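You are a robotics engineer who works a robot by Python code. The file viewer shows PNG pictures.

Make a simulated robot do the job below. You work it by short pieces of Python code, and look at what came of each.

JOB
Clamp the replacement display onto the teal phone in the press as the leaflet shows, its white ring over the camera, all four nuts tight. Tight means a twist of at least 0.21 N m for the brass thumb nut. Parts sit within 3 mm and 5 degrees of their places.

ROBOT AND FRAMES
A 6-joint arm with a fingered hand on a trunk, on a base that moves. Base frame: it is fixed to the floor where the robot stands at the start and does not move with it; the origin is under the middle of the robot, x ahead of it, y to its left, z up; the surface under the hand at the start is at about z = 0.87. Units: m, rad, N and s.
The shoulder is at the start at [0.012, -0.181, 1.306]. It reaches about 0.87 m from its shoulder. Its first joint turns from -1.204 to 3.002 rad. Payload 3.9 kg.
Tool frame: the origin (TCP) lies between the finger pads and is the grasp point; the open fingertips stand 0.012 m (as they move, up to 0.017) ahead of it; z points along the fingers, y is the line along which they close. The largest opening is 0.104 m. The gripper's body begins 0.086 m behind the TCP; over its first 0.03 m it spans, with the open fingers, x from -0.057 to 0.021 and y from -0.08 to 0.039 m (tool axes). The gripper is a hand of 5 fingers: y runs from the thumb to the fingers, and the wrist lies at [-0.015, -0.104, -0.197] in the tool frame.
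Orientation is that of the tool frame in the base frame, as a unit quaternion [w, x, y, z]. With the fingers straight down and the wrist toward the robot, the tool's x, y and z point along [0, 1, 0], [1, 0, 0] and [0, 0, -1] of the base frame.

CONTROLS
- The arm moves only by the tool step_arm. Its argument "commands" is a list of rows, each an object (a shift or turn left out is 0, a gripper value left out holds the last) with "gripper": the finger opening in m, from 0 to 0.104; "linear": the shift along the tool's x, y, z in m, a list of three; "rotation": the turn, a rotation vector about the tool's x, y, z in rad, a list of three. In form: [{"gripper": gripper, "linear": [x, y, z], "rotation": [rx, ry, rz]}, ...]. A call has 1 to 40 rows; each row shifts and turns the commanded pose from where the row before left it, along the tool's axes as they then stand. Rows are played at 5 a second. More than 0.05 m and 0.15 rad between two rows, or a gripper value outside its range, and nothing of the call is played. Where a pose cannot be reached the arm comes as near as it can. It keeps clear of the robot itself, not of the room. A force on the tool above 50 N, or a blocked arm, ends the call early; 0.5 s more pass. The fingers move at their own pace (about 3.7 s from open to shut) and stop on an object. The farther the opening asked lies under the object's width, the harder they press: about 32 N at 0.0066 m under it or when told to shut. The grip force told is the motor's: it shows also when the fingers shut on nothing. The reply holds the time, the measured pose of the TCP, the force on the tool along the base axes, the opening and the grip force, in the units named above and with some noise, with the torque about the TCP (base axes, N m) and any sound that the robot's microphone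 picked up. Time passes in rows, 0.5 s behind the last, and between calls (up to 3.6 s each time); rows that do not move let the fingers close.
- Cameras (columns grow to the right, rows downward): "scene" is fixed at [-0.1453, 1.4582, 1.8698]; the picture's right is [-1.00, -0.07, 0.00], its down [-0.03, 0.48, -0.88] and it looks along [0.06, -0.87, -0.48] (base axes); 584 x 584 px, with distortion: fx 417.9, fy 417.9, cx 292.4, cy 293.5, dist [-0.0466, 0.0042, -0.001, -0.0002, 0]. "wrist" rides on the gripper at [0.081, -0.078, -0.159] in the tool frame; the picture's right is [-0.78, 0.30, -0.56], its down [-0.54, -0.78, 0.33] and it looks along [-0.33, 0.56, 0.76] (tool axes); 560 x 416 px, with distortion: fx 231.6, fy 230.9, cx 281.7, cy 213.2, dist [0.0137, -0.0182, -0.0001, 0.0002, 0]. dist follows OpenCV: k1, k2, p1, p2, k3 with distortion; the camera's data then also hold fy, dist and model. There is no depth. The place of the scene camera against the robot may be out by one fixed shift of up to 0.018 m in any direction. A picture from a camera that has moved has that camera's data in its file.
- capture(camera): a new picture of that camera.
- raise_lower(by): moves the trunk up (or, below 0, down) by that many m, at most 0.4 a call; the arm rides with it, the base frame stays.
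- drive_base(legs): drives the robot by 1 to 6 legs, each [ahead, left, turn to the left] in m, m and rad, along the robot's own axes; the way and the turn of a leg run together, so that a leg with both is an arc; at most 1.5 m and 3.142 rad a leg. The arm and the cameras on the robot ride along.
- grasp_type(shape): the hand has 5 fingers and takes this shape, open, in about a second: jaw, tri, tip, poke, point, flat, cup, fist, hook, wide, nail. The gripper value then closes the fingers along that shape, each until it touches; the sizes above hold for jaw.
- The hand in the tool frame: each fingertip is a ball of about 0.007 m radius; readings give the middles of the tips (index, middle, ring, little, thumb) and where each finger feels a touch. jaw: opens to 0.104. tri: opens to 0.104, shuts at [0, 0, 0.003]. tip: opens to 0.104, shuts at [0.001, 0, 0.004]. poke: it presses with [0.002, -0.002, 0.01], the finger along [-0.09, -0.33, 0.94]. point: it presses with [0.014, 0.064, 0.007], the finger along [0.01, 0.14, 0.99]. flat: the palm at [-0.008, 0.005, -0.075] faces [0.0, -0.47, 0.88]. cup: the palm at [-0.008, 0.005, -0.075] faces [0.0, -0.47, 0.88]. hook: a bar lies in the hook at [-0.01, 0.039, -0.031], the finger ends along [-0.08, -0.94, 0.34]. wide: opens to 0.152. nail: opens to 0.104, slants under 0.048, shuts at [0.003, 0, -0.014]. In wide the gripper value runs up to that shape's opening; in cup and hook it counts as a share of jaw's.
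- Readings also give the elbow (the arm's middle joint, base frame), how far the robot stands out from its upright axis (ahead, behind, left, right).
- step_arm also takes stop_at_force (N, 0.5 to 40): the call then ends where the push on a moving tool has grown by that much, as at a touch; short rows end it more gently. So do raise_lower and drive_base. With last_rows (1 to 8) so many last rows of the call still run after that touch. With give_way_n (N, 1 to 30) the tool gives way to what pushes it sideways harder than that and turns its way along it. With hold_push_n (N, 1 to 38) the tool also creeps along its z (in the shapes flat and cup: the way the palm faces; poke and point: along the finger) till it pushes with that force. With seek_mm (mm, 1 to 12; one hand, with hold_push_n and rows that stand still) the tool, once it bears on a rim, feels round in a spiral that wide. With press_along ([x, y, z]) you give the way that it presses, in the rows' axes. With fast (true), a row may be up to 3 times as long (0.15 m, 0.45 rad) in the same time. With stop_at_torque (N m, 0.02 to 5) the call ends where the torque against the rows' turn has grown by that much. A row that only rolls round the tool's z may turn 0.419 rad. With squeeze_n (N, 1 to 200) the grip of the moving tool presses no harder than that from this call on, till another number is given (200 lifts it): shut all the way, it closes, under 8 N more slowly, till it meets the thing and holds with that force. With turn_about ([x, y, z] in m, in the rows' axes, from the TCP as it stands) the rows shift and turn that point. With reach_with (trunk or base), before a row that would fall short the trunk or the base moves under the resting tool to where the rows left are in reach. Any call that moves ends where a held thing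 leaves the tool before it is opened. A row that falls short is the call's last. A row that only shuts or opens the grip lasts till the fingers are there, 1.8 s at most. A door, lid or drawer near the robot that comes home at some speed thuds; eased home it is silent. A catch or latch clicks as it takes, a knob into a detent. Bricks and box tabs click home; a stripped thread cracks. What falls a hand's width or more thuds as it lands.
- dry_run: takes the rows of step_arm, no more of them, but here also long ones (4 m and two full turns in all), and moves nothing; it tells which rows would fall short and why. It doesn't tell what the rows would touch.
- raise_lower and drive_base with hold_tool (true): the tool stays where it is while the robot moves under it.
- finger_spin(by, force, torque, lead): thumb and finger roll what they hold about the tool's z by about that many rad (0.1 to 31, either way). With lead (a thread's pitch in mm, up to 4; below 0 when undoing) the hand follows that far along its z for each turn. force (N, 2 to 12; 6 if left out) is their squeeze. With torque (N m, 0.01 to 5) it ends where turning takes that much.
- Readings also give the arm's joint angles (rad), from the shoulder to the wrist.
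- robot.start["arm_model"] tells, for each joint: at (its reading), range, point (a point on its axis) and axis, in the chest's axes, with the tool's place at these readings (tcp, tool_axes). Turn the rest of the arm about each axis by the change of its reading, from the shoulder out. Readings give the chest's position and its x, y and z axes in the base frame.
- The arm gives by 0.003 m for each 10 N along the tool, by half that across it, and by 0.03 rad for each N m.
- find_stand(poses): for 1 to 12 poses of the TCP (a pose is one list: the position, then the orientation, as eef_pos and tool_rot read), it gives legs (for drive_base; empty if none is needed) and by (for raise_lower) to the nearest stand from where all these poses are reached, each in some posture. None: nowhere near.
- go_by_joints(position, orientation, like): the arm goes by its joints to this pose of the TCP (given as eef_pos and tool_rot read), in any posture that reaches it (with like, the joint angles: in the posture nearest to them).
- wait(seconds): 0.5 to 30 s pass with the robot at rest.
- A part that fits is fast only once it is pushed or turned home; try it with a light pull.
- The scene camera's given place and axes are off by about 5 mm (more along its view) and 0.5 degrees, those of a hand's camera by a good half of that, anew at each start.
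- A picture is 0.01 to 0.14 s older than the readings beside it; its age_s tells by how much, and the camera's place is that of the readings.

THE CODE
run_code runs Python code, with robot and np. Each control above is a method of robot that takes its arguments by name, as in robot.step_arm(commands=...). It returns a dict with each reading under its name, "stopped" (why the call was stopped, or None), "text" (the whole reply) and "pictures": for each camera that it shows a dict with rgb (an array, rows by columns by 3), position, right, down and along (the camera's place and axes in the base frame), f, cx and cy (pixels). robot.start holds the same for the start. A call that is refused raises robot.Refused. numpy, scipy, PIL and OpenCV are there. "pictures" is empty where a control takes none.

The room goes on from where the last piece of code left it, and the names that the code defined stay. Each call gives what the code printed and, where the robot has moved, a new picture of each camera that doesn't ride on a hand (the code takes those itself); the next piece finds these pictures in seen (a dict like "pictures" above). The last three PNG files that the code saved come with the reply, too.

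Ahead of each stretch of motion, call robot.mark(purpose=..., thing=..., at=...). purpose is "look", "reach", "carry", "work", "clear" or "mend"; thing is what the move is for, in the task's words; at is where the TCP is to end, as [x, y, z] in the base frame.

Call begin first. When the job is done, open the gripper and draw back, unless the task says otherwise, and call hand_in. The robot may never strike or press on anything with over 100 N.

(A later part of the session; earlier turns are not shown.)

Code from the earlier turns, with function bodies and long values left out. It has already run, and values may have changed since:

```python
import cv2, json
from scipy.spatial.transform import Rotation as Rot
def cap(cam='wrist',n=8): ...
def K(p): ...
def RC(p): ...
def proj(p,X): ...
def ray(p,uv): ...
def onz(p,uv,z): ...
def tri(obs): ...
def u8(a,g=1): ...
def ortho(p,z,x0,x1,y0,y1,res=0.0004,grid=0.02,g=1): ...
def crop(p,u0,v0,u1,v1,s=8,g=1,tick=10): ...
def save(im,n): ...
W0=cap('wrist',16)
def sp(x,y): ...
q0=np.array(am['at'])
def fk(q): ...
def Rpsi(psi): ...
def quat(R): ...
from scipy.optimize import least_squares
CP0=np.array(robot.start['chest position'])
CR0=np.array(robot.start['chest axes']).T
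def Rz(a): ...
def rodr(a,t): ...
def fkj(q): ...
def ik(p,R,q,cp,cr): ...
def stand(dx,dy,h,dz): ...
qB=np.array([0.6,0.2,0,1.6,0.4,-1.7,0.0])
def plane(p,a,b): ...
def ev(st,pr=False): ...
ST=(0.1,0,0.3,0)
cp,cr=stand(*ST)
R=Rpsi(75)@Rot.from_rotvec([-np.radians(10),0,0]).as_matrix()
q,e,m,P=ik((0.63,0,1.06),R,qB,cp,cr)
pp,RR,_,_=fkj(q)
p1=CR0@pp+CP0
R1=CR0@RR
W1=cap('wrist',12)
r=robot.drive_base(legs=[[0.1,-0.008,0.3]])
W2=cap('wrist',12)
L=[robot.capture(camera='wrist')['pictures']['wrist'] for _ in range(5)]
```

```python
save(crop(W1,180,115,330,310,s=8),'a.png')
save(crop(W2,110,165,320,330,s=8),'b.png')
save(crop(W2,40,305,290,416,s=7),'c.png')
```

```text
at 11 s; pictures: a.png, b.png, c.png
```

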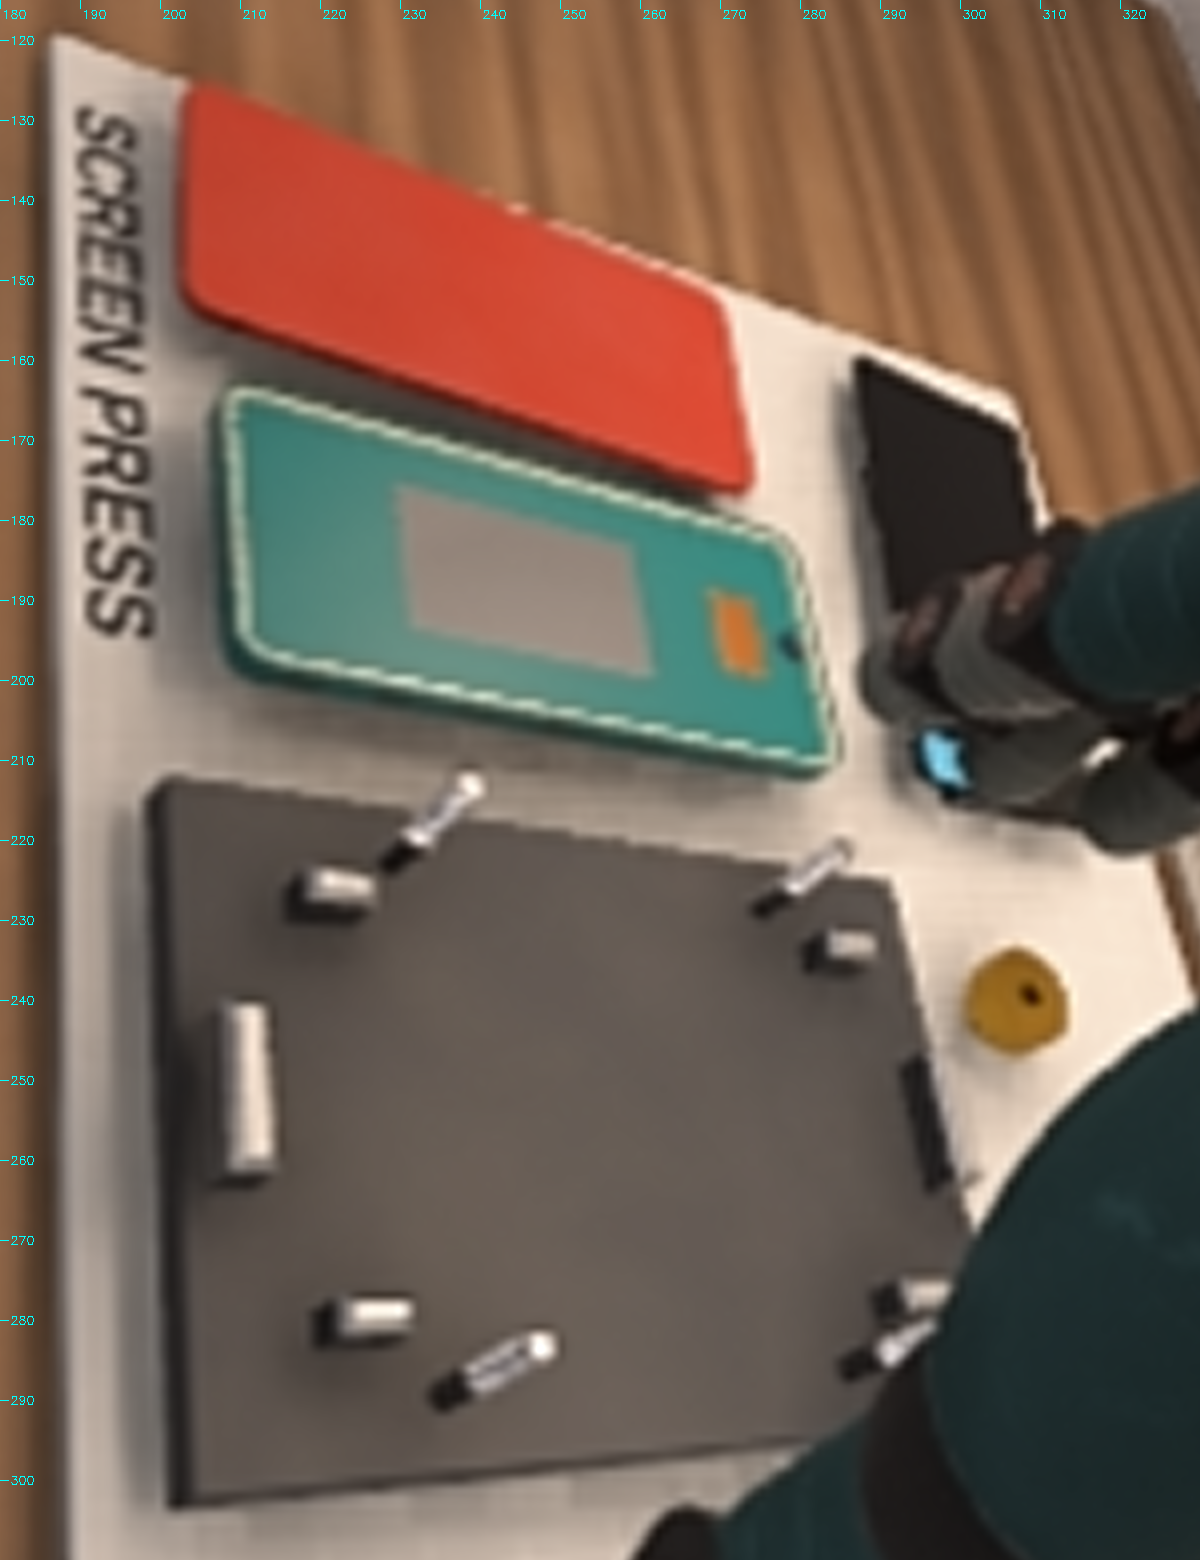

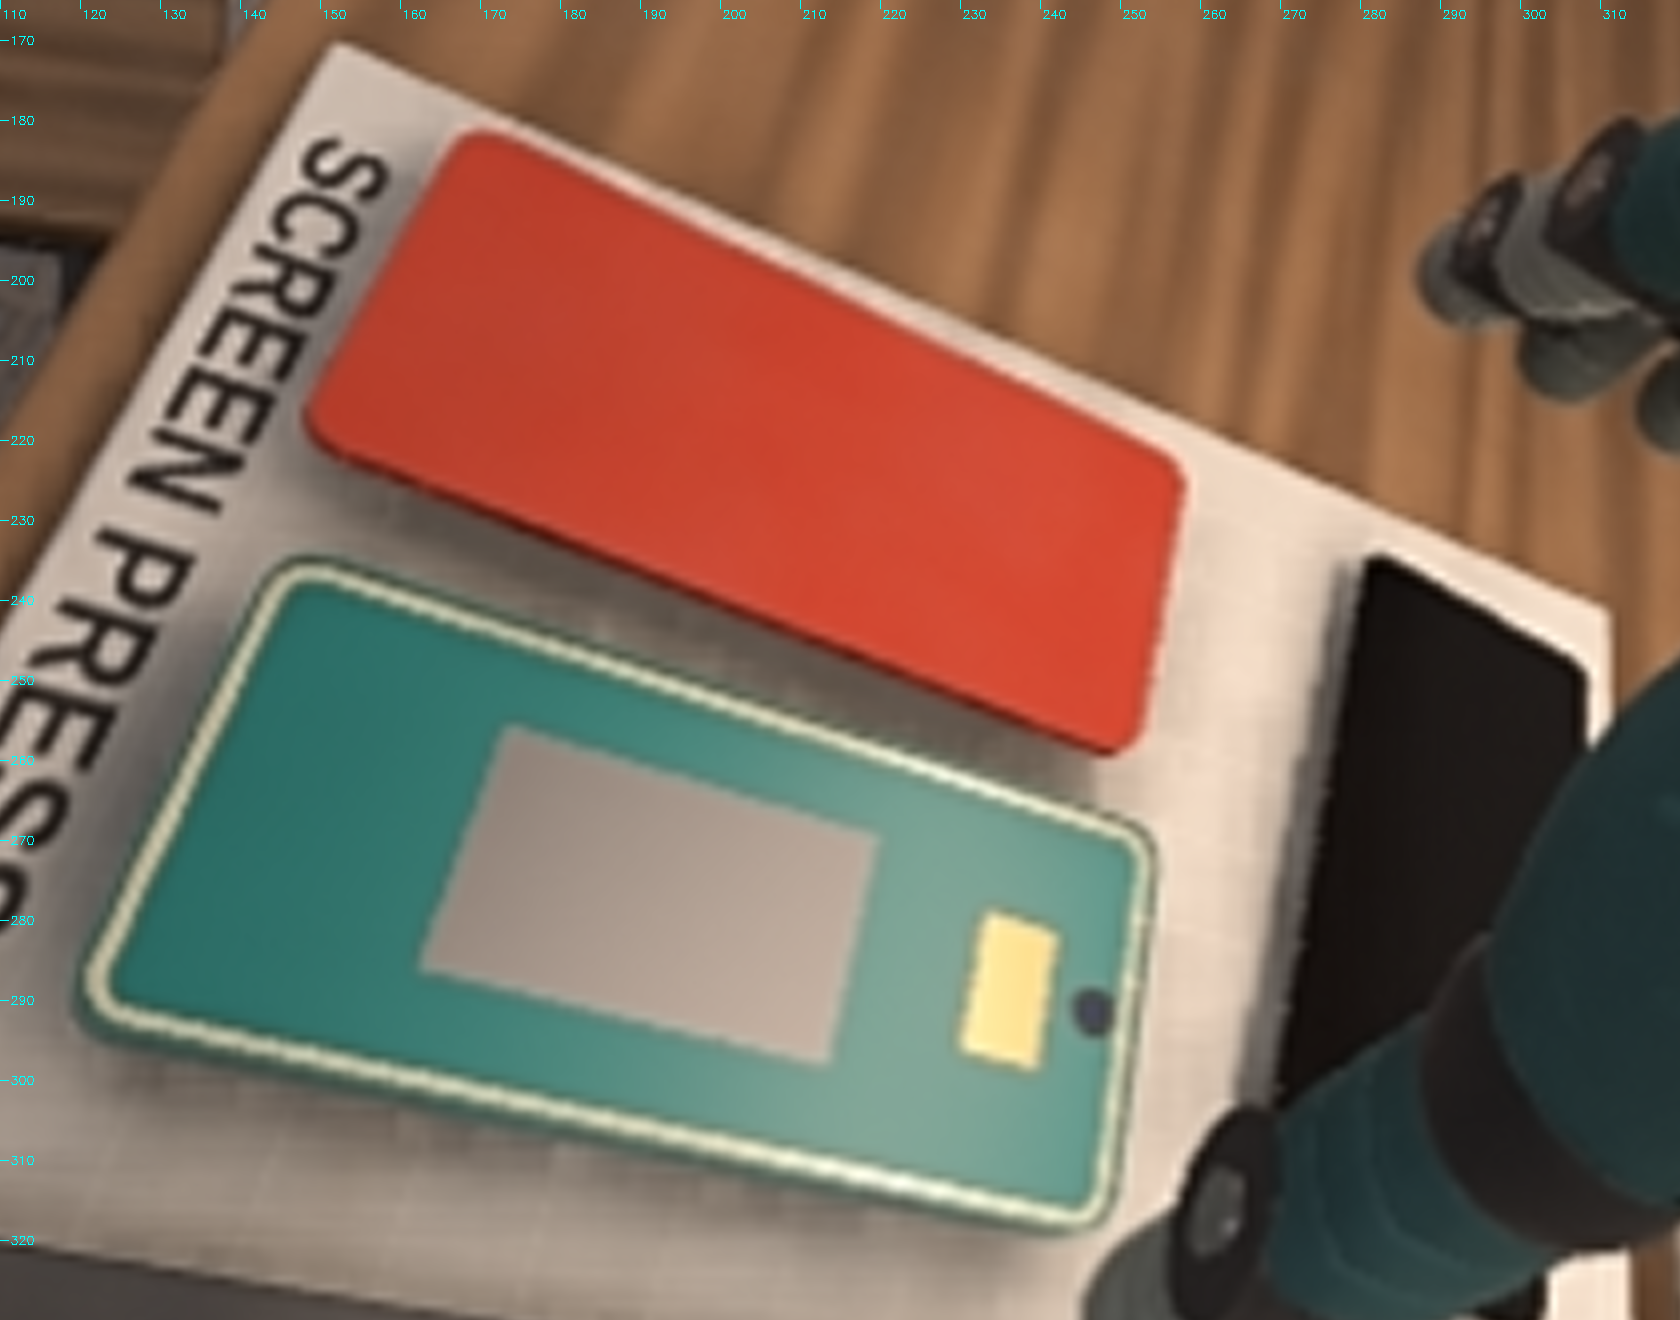

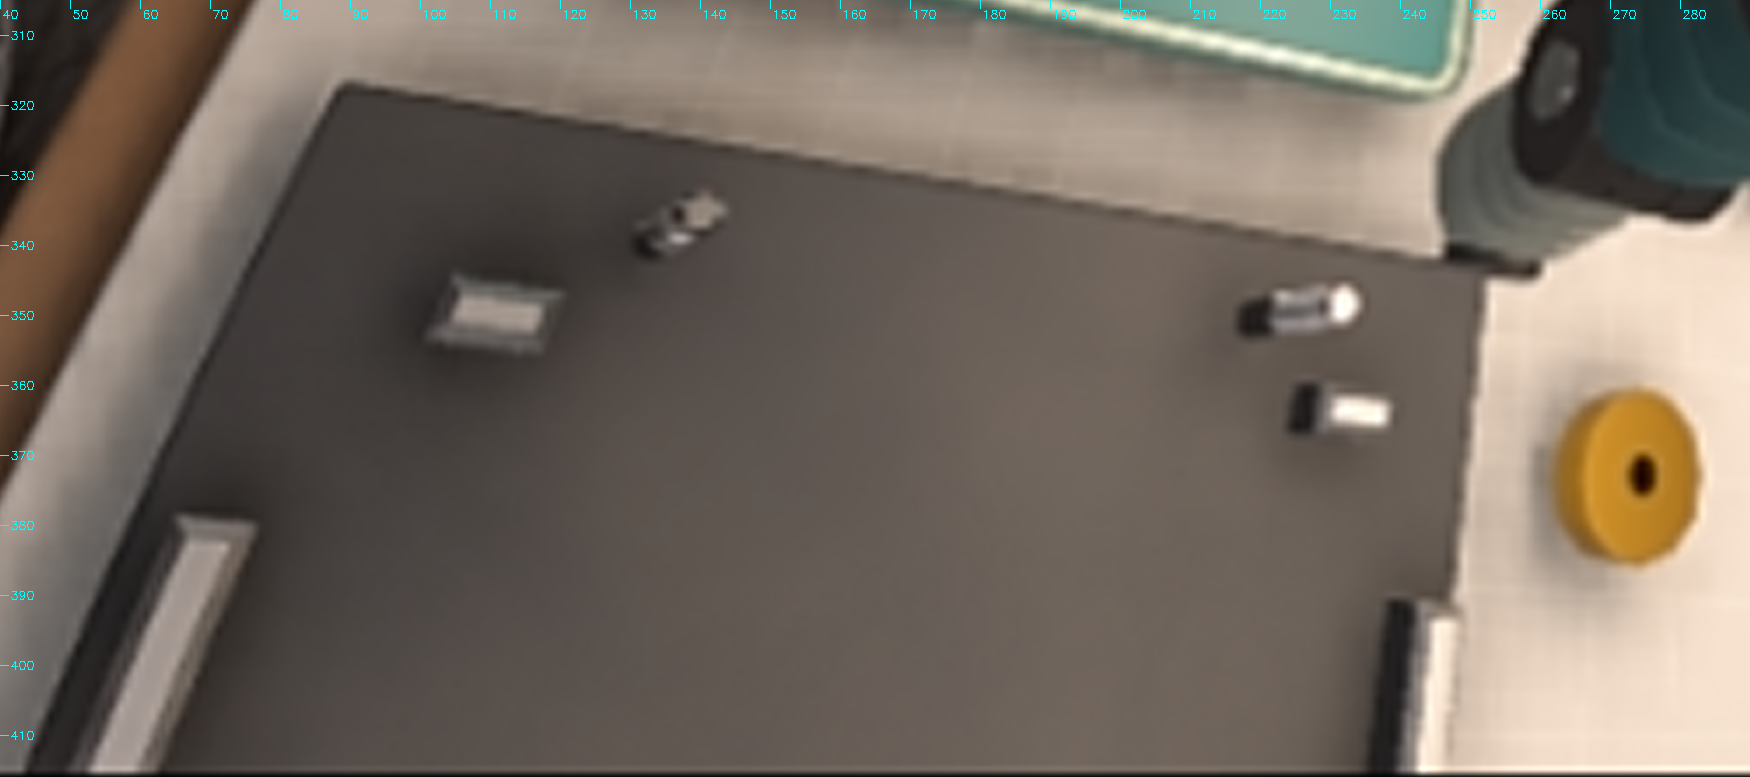

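```python
def cp_(o,s): return lambda x,y: np.array([o[0]+x/s,o[1]+y/s])
a0=cp_((0,25),7);b0=cp_((110,120),7);a1=cp_((180,115),8);b2=cp_((110,165),8);c2=cp_((40,305),7);f=cp_((0,0),2.5)
V={'0':W0,'1':W1,'2':W2}
OBS={'battNL':{'0':a0(677,843),'1':a1(393,484),'2':b2(507,723)},
'battFL':{'0':a0(912,680),'1':a1(633,546),'2':b2(881,838)},
'battFR':{'0':a0(1070,800),'1':a1(656,678),'2':b2(829,1065)},
'battNR':{'0':a0(862,971),'1':a1(413,627),'2':b2(417,969)},
'orange':{'0':a0(1076,676),'1':a1(737,635),'2':b2(1009,991)},
'cam':{'0':a0(1124,639),'1':a1(790,646),'2':b2(1094,1012)},
'nut1':{'0':a0(1556,775),'1':a1(1030,994),'2':c2(1642,475)},
'sNL':{'0':b0(330,438),'1':a1(470,786),'2':c2(704,209)},
'sFL':{'0':b0(598,174),'1':a1(840,852),'2':c2(1344,303)},
'sNR':{'0':b0(769,742),'1':a1(541,1347)},
'bNL':{'0':b0(93,624),'1':a1(168,775),'2':c2(345,82)},
'bFL':{'0':b0(618,115),'1':a1(889,879)},
'bNR':{'0':b0(652,968),'1':a1(190,1497)},
'matFL':{'0':a0(990,52),'2':b2(1609,610),'1':a1(1010,395)},
'matNL':{'1':a1(53,32),'2':b2(335,40)},
'gNL':{'0':b0(320,571),'1':a1(338,884),'2':c2(498,314)},
'gFL':{'0':b0(655,214),'1':a1(850,942),'2':c2(1361,411)},
'gNR':{'0':b0(652,792),'1':a1(383,1311)},
'hNL':{'0':b0(1024,949),'1':f(622,894)},
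'hFL':{'0':b0(1163,671),'1':f(757,857)},
}
def corr(p,he,d=np.zeros(6)):
    R=RC(p); o=dict(p); R2=Rot.from_rotvec(he[3:]+d[3:]).as_matrix()@R
    o['position']=p['position']+R.T@he[:3]+d[:3]; o['right'],o['down'],o['along']=R2; return o
def BA(pr=True,sp=0.0004,sr=0.001):
    global HE,PTS,VC
    names=[k for k in OBS if len(OBS[k])>1]; vs=list(V)
    X0=np.array([tri([(V[v],uv) for v,uv in OBS[k].items()])[0] for k in names])
    def un(x): return x[:6],x[6:6+6*len(vs)].reshape(-1,6),x[6+6*len(vs):].reshape(-1,3)
    byv={v:[(i,OBS[k][v]) for i,k in enumerate(names) if v in OBS[k]] for v in vs}
    def fun(x):
        he,D,X=un(x); out=[he[:3]/0.003,he[3:]/0.005,(D[:,:3]/sp).ravel(),(D[:,3:]/sr).ravel()]
        for j,v in enumerate(vs):
            if byv[v]: out.append(((proj(corr(V[v],he,D[j]),X[[i for i,_ in byv[v]]])-np.array([u for _,u in byv[v]]))/0.25).ravel())
        return np.concatenate(out)
    s=least_squares(fun,np.r_[np.zeros(6+6*len(vs)),X0.ravel()],x_scale=0.001,loss='soft_l1',f_scale=2)
    he,D,X=un(s.x); HE=he; PTS=dict(zip(names,X)); VC={v:corr(V[v],he,D[j]) for j,v in enumerate(vs)}
    sd=np.sqrt(np.diag(np.linalg.inv(s.jac.T@s.jac))); 
    print('HE',he*1000,'sd',sd[:6]*1000,'cost',s.cost); print(D*1000)
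    if pr:
        for i,k in enumerate(names): print(k,X[i],np.round(un(sd)[2][i]*1000,1),{v:round(float(np.linalg.norm(proj(VC[v],X[i])[0]-uv)),2) for v,uv in OBS[k].items()})
BA()
```

```text
HE [-1.9469 -2.1566 -0.7909  9.2239  0.2954 -1.1602] sd [2.2211 1.3408 2.2125 3.2637 2.37   2.8267] cost 22.063995416864444
[[ 0.0286  0.1053 -0.1386  0.7246  0.11   -0.7741]
 [ 0.1283 -0.2701  0.1231  0.1477 -0.4299  0.5979]
 [-0.1582  0.1543  0.015  -0.5803  0.3266  0.1031]]
battNL [0.5793 0.0517 0.8979] [1.1 1.1 3.4] {'0': 0.03, '1': 0.13, '2': 0.07}
battFL [0.6439 0.0454 0.8994] [1.4 1.3 3.6] {'0': 0.12, '1': 0.19, '2': 0.04}
battFR [0.6402 0.0059 0.8998] [1.4 1.2 3.5] {'0': 0.22, '1': 0.14, '2': 0.1}
battNR [0.5756 0.0111 0.8996] [1.  1.  3.4] {'0': 0.28, '1': 0.27, '2': 0.05}
orange [0.6718 0.0236 0.8983] [1.6 1.4 3.6] {'0': 0.19, '1': 0.08, '2': 0.17}
cam [0.6886 0.0221 0.8992] [1.7 1.4 3.7] {'0': 0.07, '1': 0.01, '2': 0.07}
nut1 [ 0.7386 -0.0762  0.8986] [2.  1.5 3.6] {'0': 0.11, '1': 0.09, '2': 0.07}
sNL [ 0.5637 -0.044   0.9276] [0.9 0.9 3.2] {'0': 0.17, '1': 0.03, '2': 0.09}
sFL [ 0.661  -0.0518  0.9243] [1.4 1.2 3.4] {'0': 0.31, '1': 0.36, '2': 0.05}
sNR [ 0.5544 -0.1522  0.9288] [1.3 1.1 3.4] {'0': 0.14, '1': 0.12}
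bNL [ 0.5186 -0.0272  0.8929] [0.8 0.9 3.3] {'0': 0.55, '1': 0.39, '2': 0.07}
bFL [ 0.7046 -0.0428  0.8945] [2.3 1.5 3.9] {'0': 0.06, '1': 0.06}
bNR [ 0.5097 -0.1604  0.8869] [1.2 1.  3.6] {'0': 0.16, '1': 0.14}
matFL [0.8461 0.1569 0.8829] [3.9 2.9 4.6] {'0': 0.06, '2': 0.04, '1': 0.06}
matNL [0.5206 0.1846 0.8811] [1.1 1.8 3.6] {'1': 0.01, '2': 0.01}
gNL [ 0.5456 -0.0557  0.9058] [0.9 0.9 3.3] {'0': 0.56, '1': 0.79, '2': 0.03}
gFL [ 0.675  -0.066   0.9059] [1.5 1.3 3.5] {'0': 0.36, '1': 0.58, '2': 0.17}
gNR [ 0.5392 -0.1382  0.9061] [1.2 1.  3.5] {'0': 0.13, '1': 0.12}
hNL [ 0.5541 -0.2394  0.899 ] [1.6 1.3 3.7] {'0': 0.02, '1': 0.02}
hFL [ 0.6509 -0.2478  0.8976] [2.3 1.5 3.8] {'0': 0.11, '1': 0.08}
at 11 s; pictures: none, as the robot has not moved
```

```python
def Rq(q): return Rot.from_quat([q[1],q[2],q[3],q[0]]).as_matrix()
Rt=Rq(r['tool_rot']); pt=np.array(r['eef_pos']); print(repr(r['tool_rot']),repr(W2['position']),W2['right'].tolist())
L=[]
for W,pp,qq in [(W0,[0.4769,-0.1777,1.1061],[-0.001,0.708,0.706,0]),(W1,[0.5058,-0.1571,1.059],[0.025,0.276,0.957,0.085]),(W2,r['eef_pos'],r['tool_rot'])]:
    R=Rq(qq); L.append((R.T@(W['position']-pp),RC(W)@R)); print(L[-1])
CT=np.mean([l[0] for l in L],0); CRT=Rot.from_matrix([l[1] for l in L]).mean().as_matrix()
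def toolpose(W):
    R=RC(W).T@CRT; return W['position']-R@CT,R
def toolcam(W,he):
    o=dict(W); o['position']=CT; o['right'],o['down'],o['along']=CRT; return corr(o,he)
def tips_overlay(W,tips,box=(230,160,360,360),s=7):
    im=crop(W,*box,s=s,g=0.7)
    for he,col in [(np.zeros(6),(255,0,0)),(HE,(0,255,0))]:
        c=toolcam(W,he)
        for t in tips:
            t=np.array(t); d=t-c['position']; d/=np.linalg.norm(d); e1=np.cross(d,[1,0,0]); e1/=np.linalg.norm(e1); e2=np.cross(d,e1)
            a=np.linspace(0,2*np.pi,40)[:,None]; uv=(proj(c,t+0.007*(np.cos(a)*e1+np.sin(a)*e2))-box[:2])*s
            cv2.polylines(im,[uv.astype(np.int32)],True,col,1)
    return im
save(np.hstack([tips_overlay(W0,r['fingertips']),tips_overlay(W2,r['fingertips'])]),'a.png')
save(np.hstack([ortho(VC[v],0.899,0.51,0.72,-0.04,0.17,res=0.00025,grid=0.01) for v in '02']),'b.png')
```

```text
[0.01, 0.132, 0.987, 0.086] array([ 0.5269, -0.0754,  1.2033]) [0.8025000000000001, -0.0161, 0.5964]
(array([ 0.0803, -0.0786, -0.1608]), array([[-0.7753,  0.2982, -0.5567],
       [-0.5374, -0.7745,  0.3336],
       [-0.3316,  0.5579,  0.7608]]))
(array([ 0.0802, -0.0778, -0.1608]), array([[-0.7756,  0.2934, -0.5589],
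       [-0.5339, -0.7774,  0.3327],
       [-0.3368,  0.5564,  0.7596]]))
(array([ 0.0777, -0.0793, -0.16  ]), array([[-0.7768,  0.2956, -0.556 ],
       [-0.5347, -0.776 ,  0.3345],
       [-0.3326,  0.5572,  0.7609]]))
at 11 s; pictures: a.png, b.png
```

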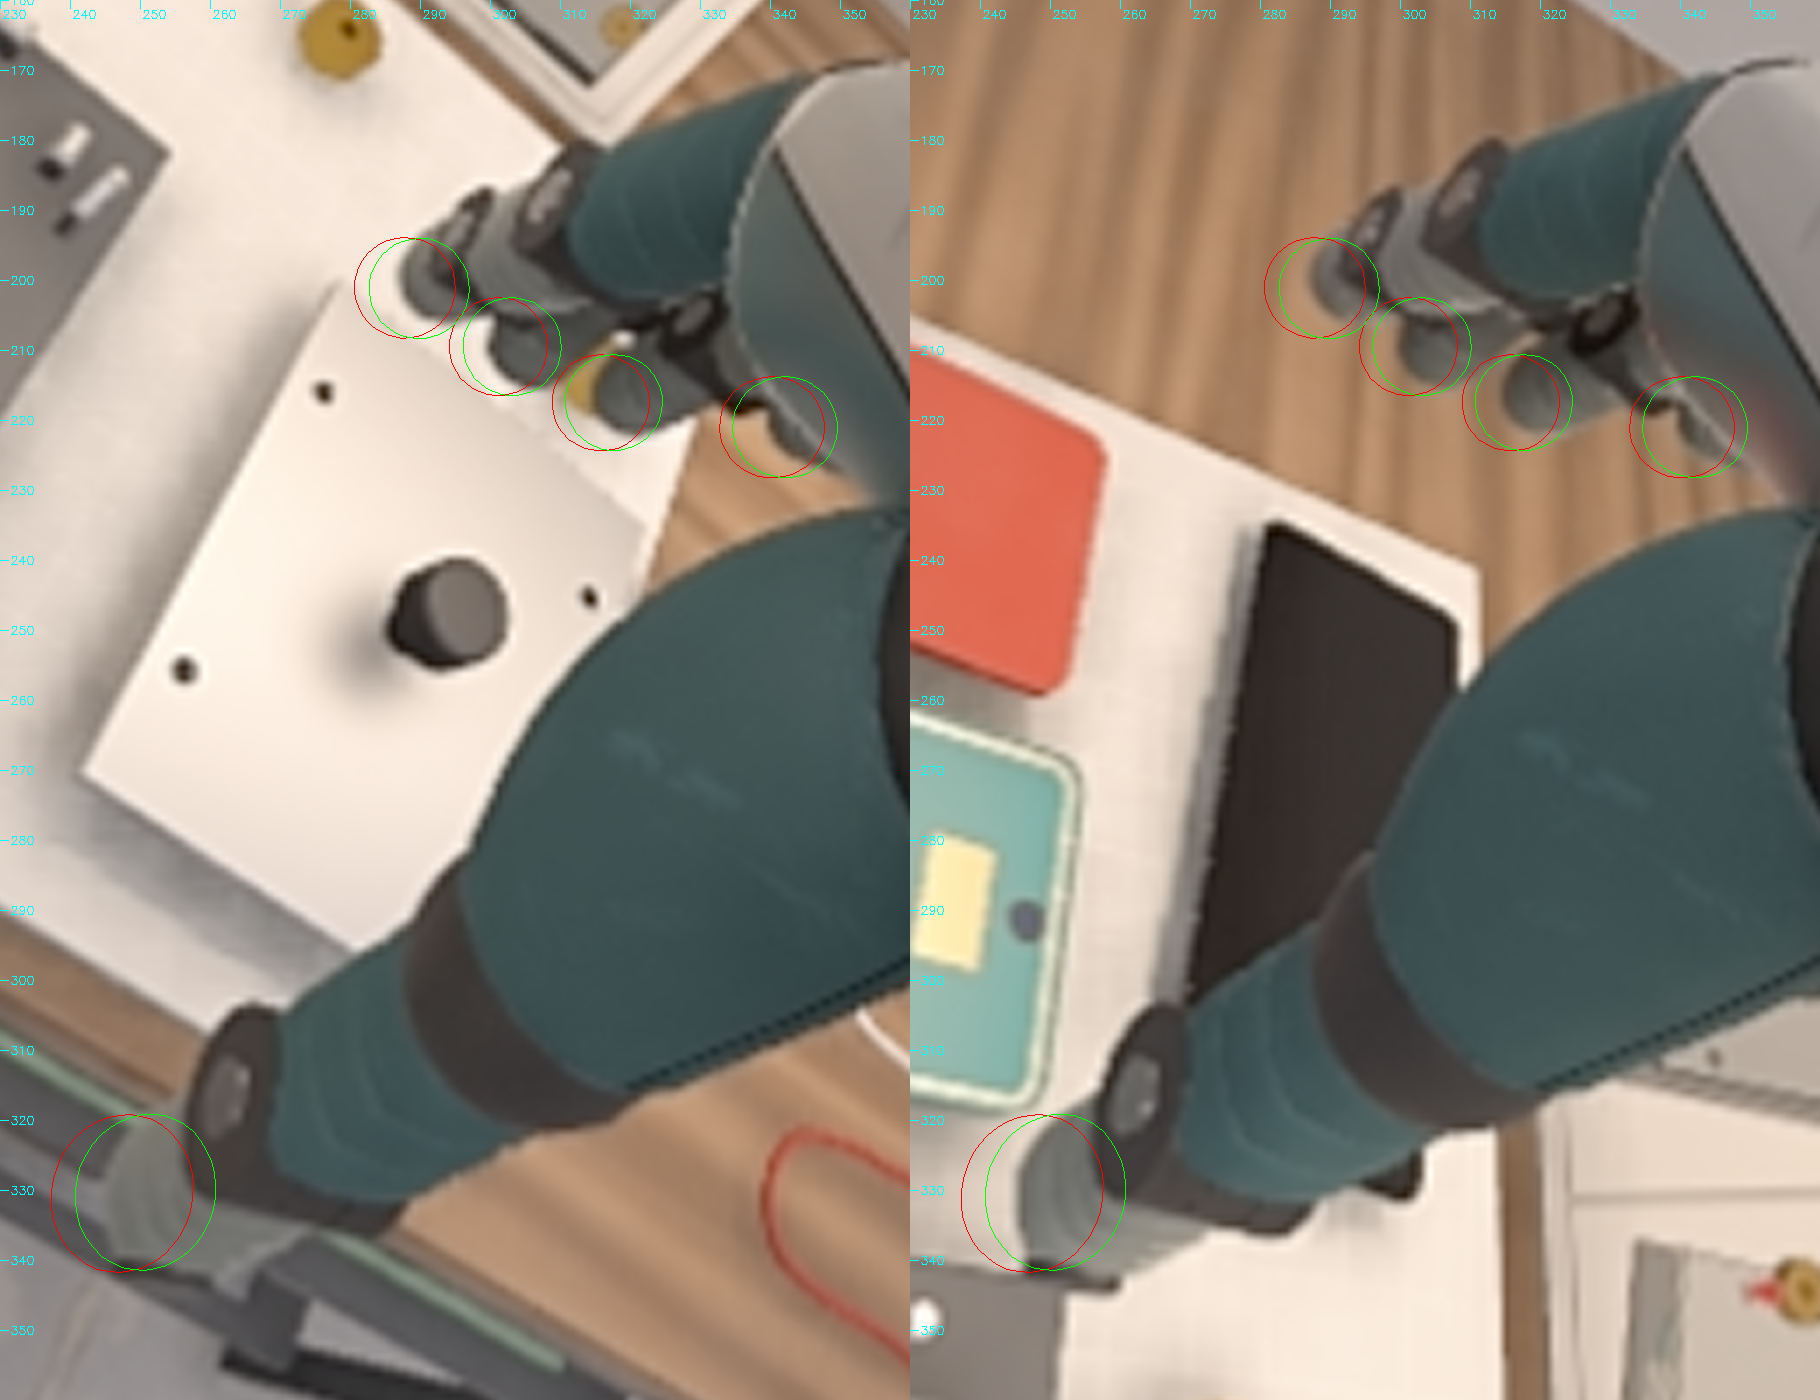

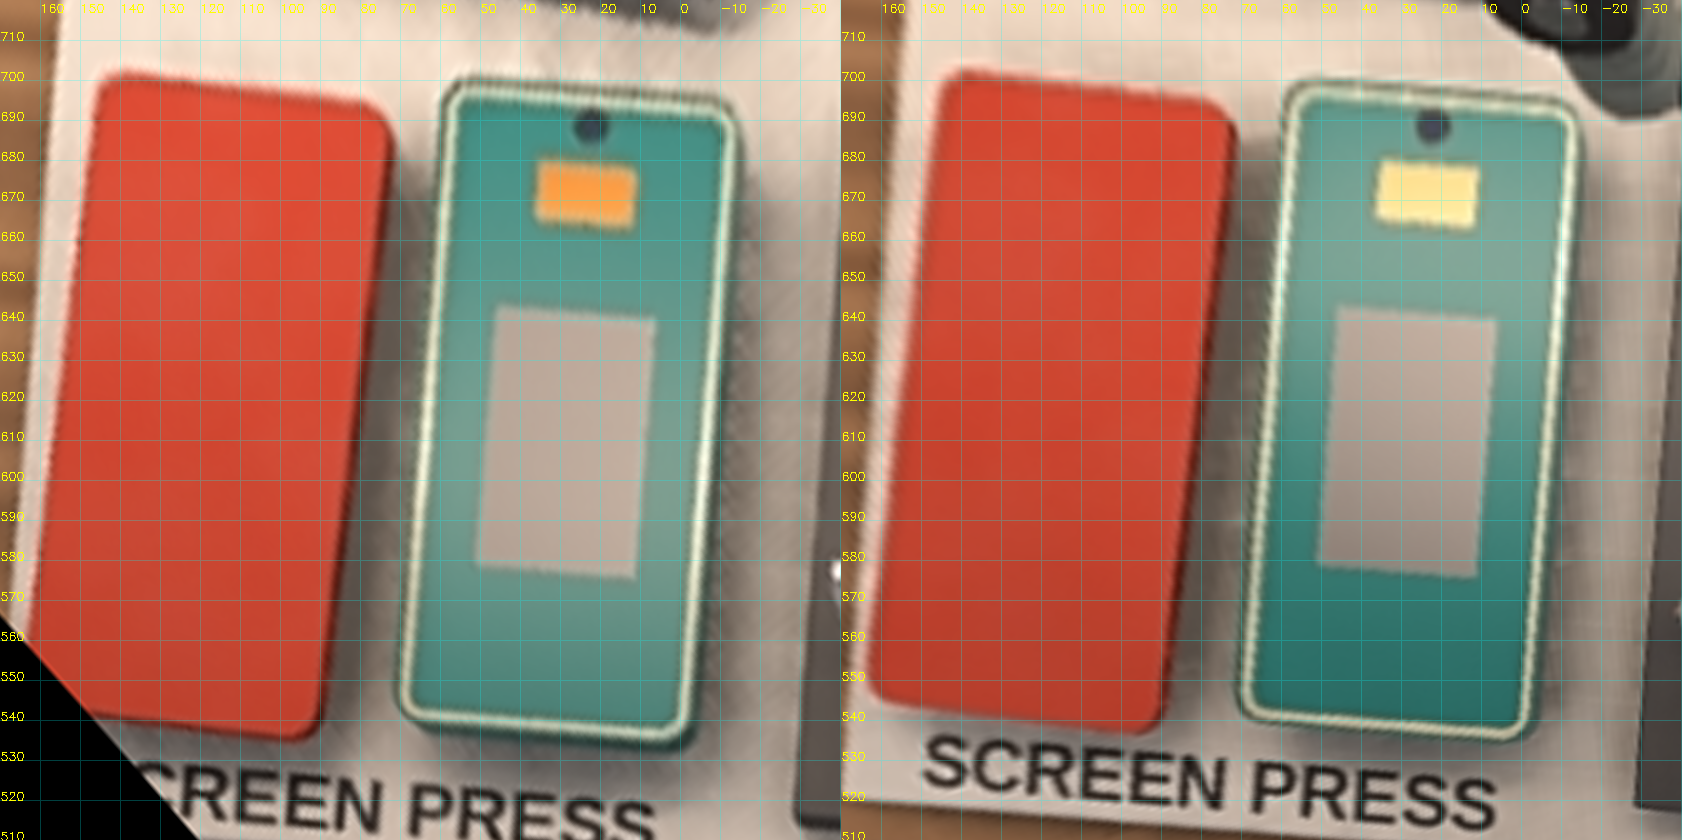

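```python
from scipy.spatial.transform import Slerp
CUR=[np.array(r['eef_pos']),Rq(r['tool_rot'])]; LAST=r
def show(r):
    R=Rq(r['tool_rot'])
    print('stopped',r['stopped'],'t',r['time_s'],'pos',r['eef_pos'],'psi %.2f'%np.degrees(np.arctan2(R[1,1],R[0,1])),'z',R[:,2],'F',r['wrist_force'],'T',r['ft_torque'],'w',r['gripper_width'],r['gripper_force'])
    std=('time_s','eef_pos','tool_rot','wrist_force','ft_torque','gripper_','shape','elbow','robot x','stands out','chest','trunk')
    for l in r['text'].split('\n'):
        if not l.startswith(std): print('   ',l)
def upd(r,pr=True):
    global LAST
    LAST=r; CUR[0]=np.array(r['eef_pos']); CUR[1]=Rq(r['tool_rot'])
    if pr: show(r)
    return r
def plan(wps,step=0.03,rstep=0.12,smooth=0.012,start=None):
    p0,R0=start or CUR
    P=[np.array(p0)]+[np.array(w[0],float) for w in wps]; Rs=[R0]
    for w in wps: Rs.append(Rs[-1] if w[1] is None else w[1])
    c=[0]
    for i in range(len(wps)):
        st=wps[i][2] if len(wps[i])>2 else step
        c.append(c[-1]+max(np.linalg.norm(P[i+1]-P[i])/st,Rot.from_matrix(Rs[i].T@Rs[i+1]).magnitude()/rstep,1e-3))
    n=max(1,int(np.ceil(c[-1])))
    v=np.ones(n) if n<3 else np.r_[0.5,np.ones(n-1),0.5]
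    s=np.minimum(np.cumsum(v)/v.sum()*c[-1],c[-1]); sl=Slerp(c,Rot.from_matrix(Rs)); P=np.array(P)
    return [(np.array([np.interp(t,c,P[:,k]) for k in range(3)]),sl(t).as_matrix()) for t in s]
def rows_of(path,grip=None,start=None):
    p,R=start or CUR; rows=[]
    for pp,RR in path:
        d={'linear':[float(x) for x in R.T@(pp-p)],'rotation':[float(x) for x in Rot.from_matrix(R.T@RR).as_rotvec()]}
        if grip is not None: d['gripper']=float(grip)
        rows.append(d); p,R=pp,RR
    return rows
def chk(path):
    q=np.array(LAST['joint angles']); cp=np.array(LAST['chest position']); cr=np.array(LAST['chest axes']).T; ms=[]
    for p,R in path:
        q,e,m,P=ik(p,R,q,cp,cr); ms.append(m.min() if e<1e-3 else -9)
    return np.round(ms,2),q
def go(wps,grip=None,pr=True,step=0.03,rstep=0.12,start=None,**kw):
    path=plan(wps,step,rstep,start=start); rows=rows_of(path,grip,start); ms,q=chk(path)
    if ms.min()<0.0: print('margins',ms,q); print(robot.dry_run(commands=rows)['text']); raise RuntimeError('limit')
    r=upd(robot.step_arm(commands=rows,**kw),pr)
    if pr: print('    err mm',(CUR[0]-path[-1][0])*1000,'rot mrad',Rot.from_matrix(CUR[1]@path[-1][1].T).as_rotvec()*1000)
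    return r
def mark(p,t,at): robot.mark(purpose=p,thing=t,at=[round(float(x),4) for x in at])
print(toolpose(W2)[0],CUR[0])
mark('reach','teal phone',[0.600,0.028,0.902])
r=go([((0.600,0.026,0.935),Rpsi(85.0))],grip=0.084)
W3=cap('wrist',10); print(toolpose(W3)[0]); V['3']=W3
save(crop(W3,130,130,400,400,s=5),'a.png')
save(ortho(corr(W3,HE),0.899,0.51,0.72,-0.04,0.17,res=0.00025,grid=0.01),'b.png')
```

```text
[0.6305 0.0053 1.0584] [0.6292 0.0063 1.0591]
stopped None t 13.1 pos [0.5999, 0.0252, 0.9346] psi 85.07 z [-0.004   0.0002 -1.    ] F [-0.2, 0.4, 0.1] T [0.03, 0.02, 0.0] w 0.0848 0.1
    fingertips: [[0.0059, 0.0491, 0.0042], [-0.0115, 0.0486, 0.0033], [-0.0266, 0.0505, -0.0001], [-0.0419, 0.0483, -0.0151], [-0.0005, -0.0499, 0.0035]]
    joint angles: [0.417, -0.009, 0.0, 1.766, 0.607, -1.847, -0.915]
    joints allow a turn about the tool's z of: [0.524, -0.349]
    err mm [-0.1 -0.8 -0.4] rot mrad [0.1745 3.9965 1.2335]
[0.5974 0.0254 0.9339]
at 13 s; pictures: scene, a.png, b.png
```

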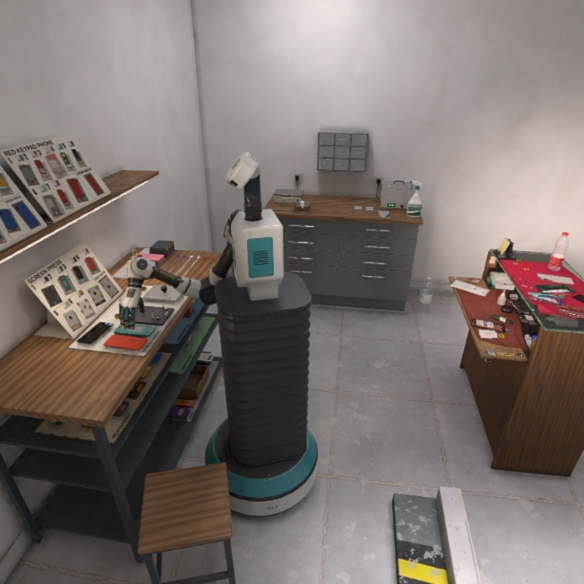

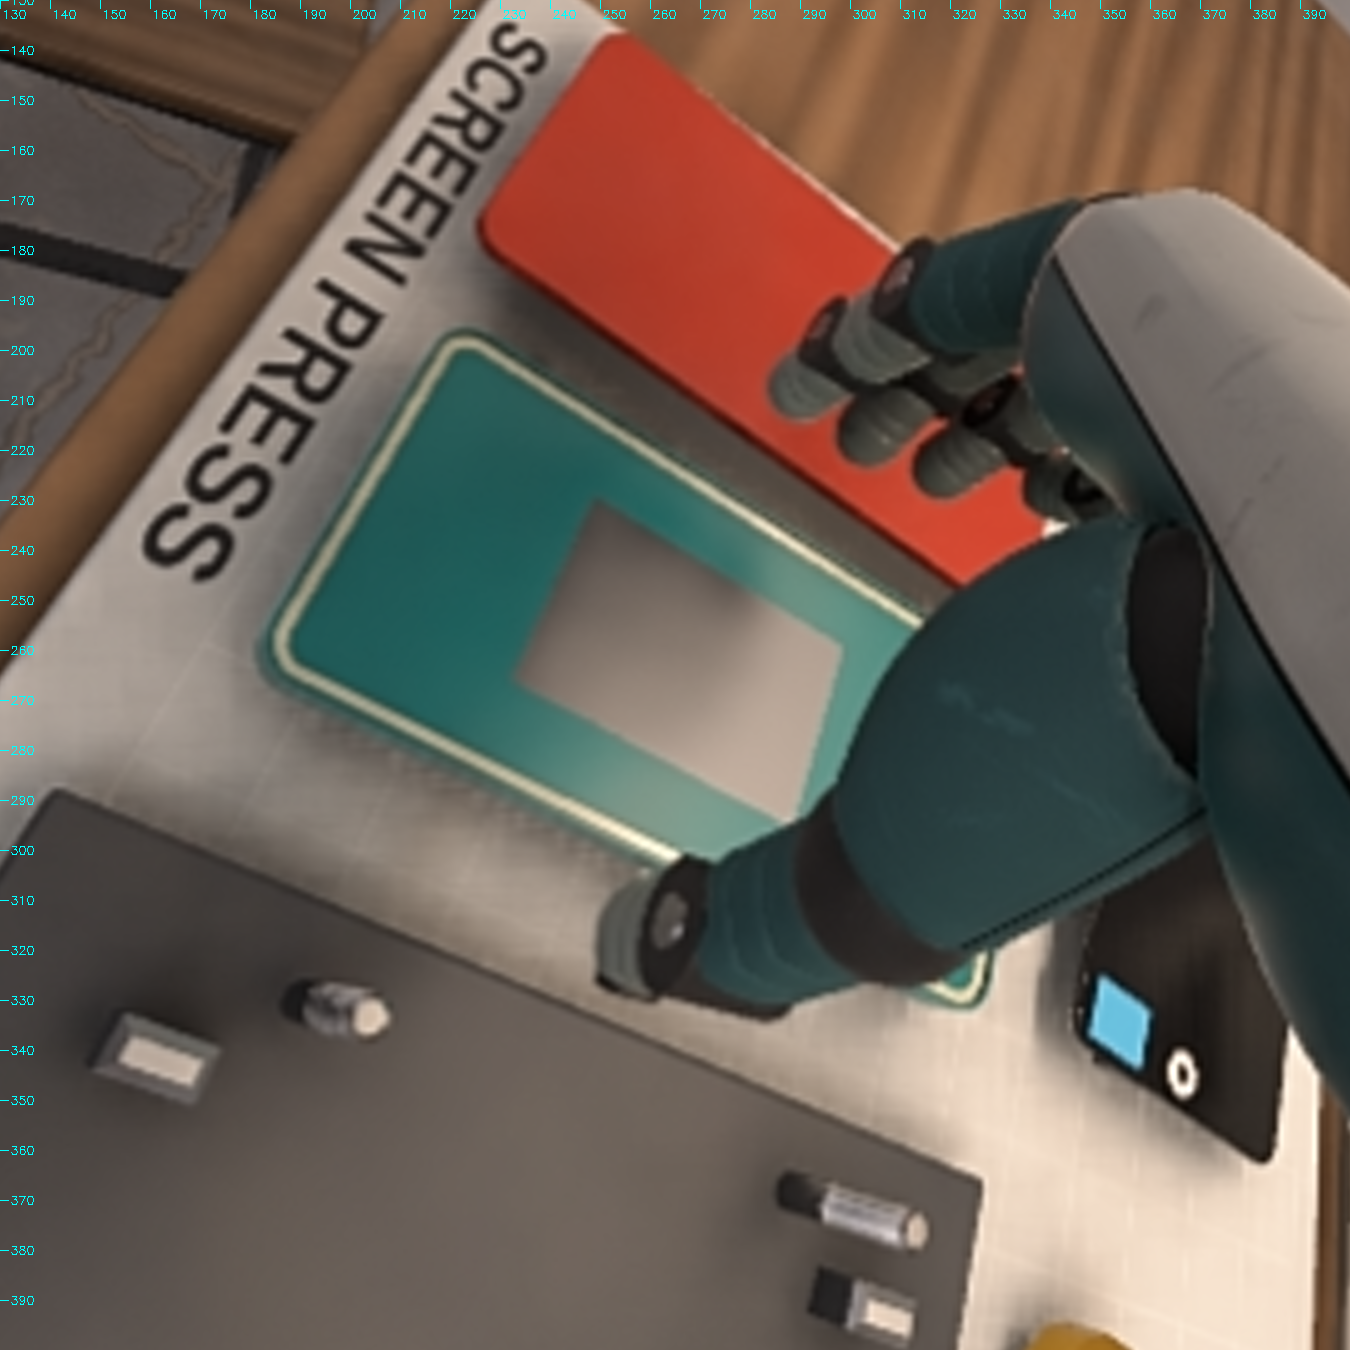

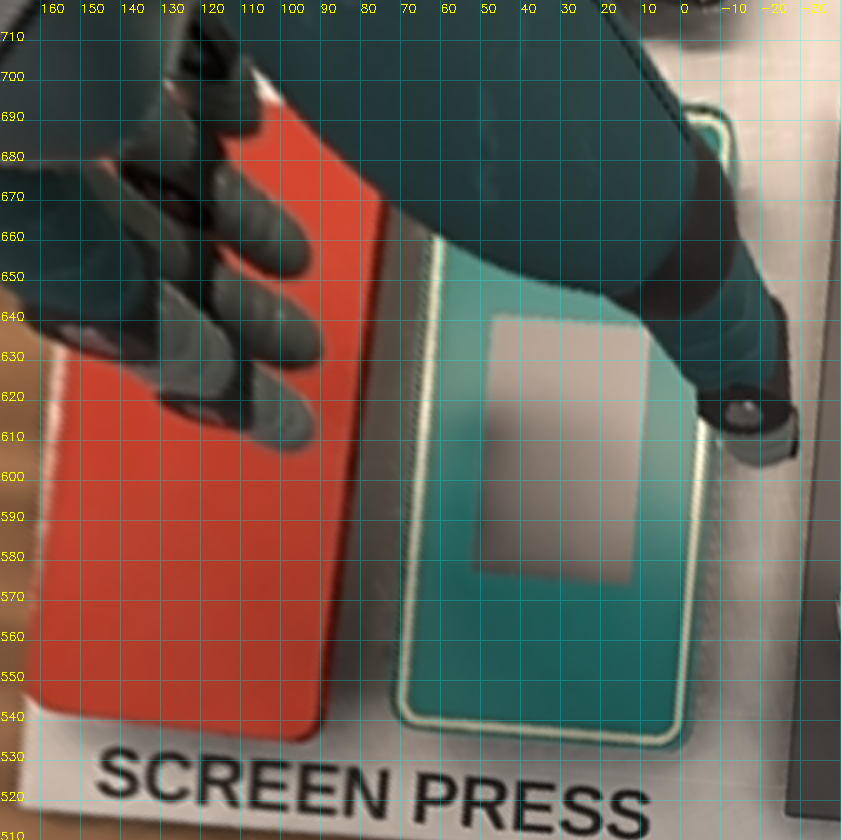

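```python
for i in range(3):
    r=robot.wait(seconds=0.5); w=cap('wrist',1); R=Rq(r['tool_rot'])
    sh=cv2.phaseCorrelate(W3['rgb'][130:400,100:240,1],w['rgb'][130:400,100:240,1])[0]
    print(r['time_s'],r['eef_pos'],r['tool_rot'],r['chest position'],w['position'],w['along'],R.T@(w['position']-r['eef_pos']),np.round(sh,2),r['joint angles'])
print(W3['position'],W3['along'])
```

```text
13.6 [0.5993, 0.0258, 0.9357] [-0.002, 0.043, 0.999, 0.0] [0.0739, -0.0038, 1.3068] [ 0.5129 -0.0455  1.0967] [ 0.3801  0.5228 -0.763 ] [ 0.0806 -0.0785 -0.1607] [-0.51  0.59] [0.419, -0.01, 0.0, 1.768, 0.606, -1.848, -0.915]
14.1 [0.5994, 0.0258, 0.9358] [-0.002, 0.043, 0.999, 0.0] [0.0739, -0.0038, 1.3068] [ 0.5129 -0.0455  1.0968] [ 0.3803  0.523  -0.7629] [ 0.0807 -0.0785 -0.1607] [-0.62  0.64] [0.419, -0.01, 0.0, 1.768, 0.606, -1.848, -0.913]
14.6 [0.5994, 0.0257, 0.9358] [-0.002, 0.043, 0.999, 0.0] [0.0739, -0.0039, 1.3068] [ 0.5129 -0.0456  1.0967] [ 0.3803  0.5229 -0.7629] [ 0.0807 -0.0785 -0.1606] [-0.61  0.51] [0.419, -0.01, 0.0, 1.768, 0.606, -1.848, -0.913]
[ 0.5116 -0.0458  1.0946] [ 0.3801  0.5255 -0.7612]
at 15 s; pictures: scene
```

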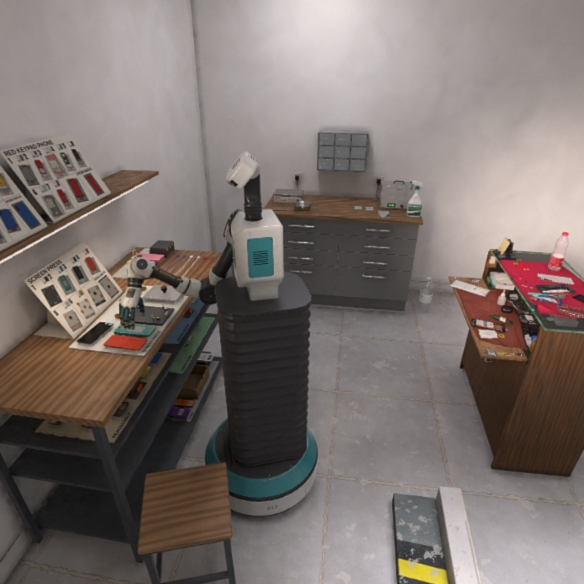

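```python
upd(r,False); W3=cap('wrist',10); V['3']=W3
CT=CUR[1].T@(W3['position']-CUR[0]); CRT=RC(W3)@CUR[1]
save(crop(W3,135,185,335,360,s=8),'a.png')
save(crop(W3,270,290,410,416,s=10),'b.png')
save(crop(W3,0,0,560,416,s=2.5,tick=50),'c.png')
```

```text
at 15 s; pictures: a.png, b.png, c.png
```

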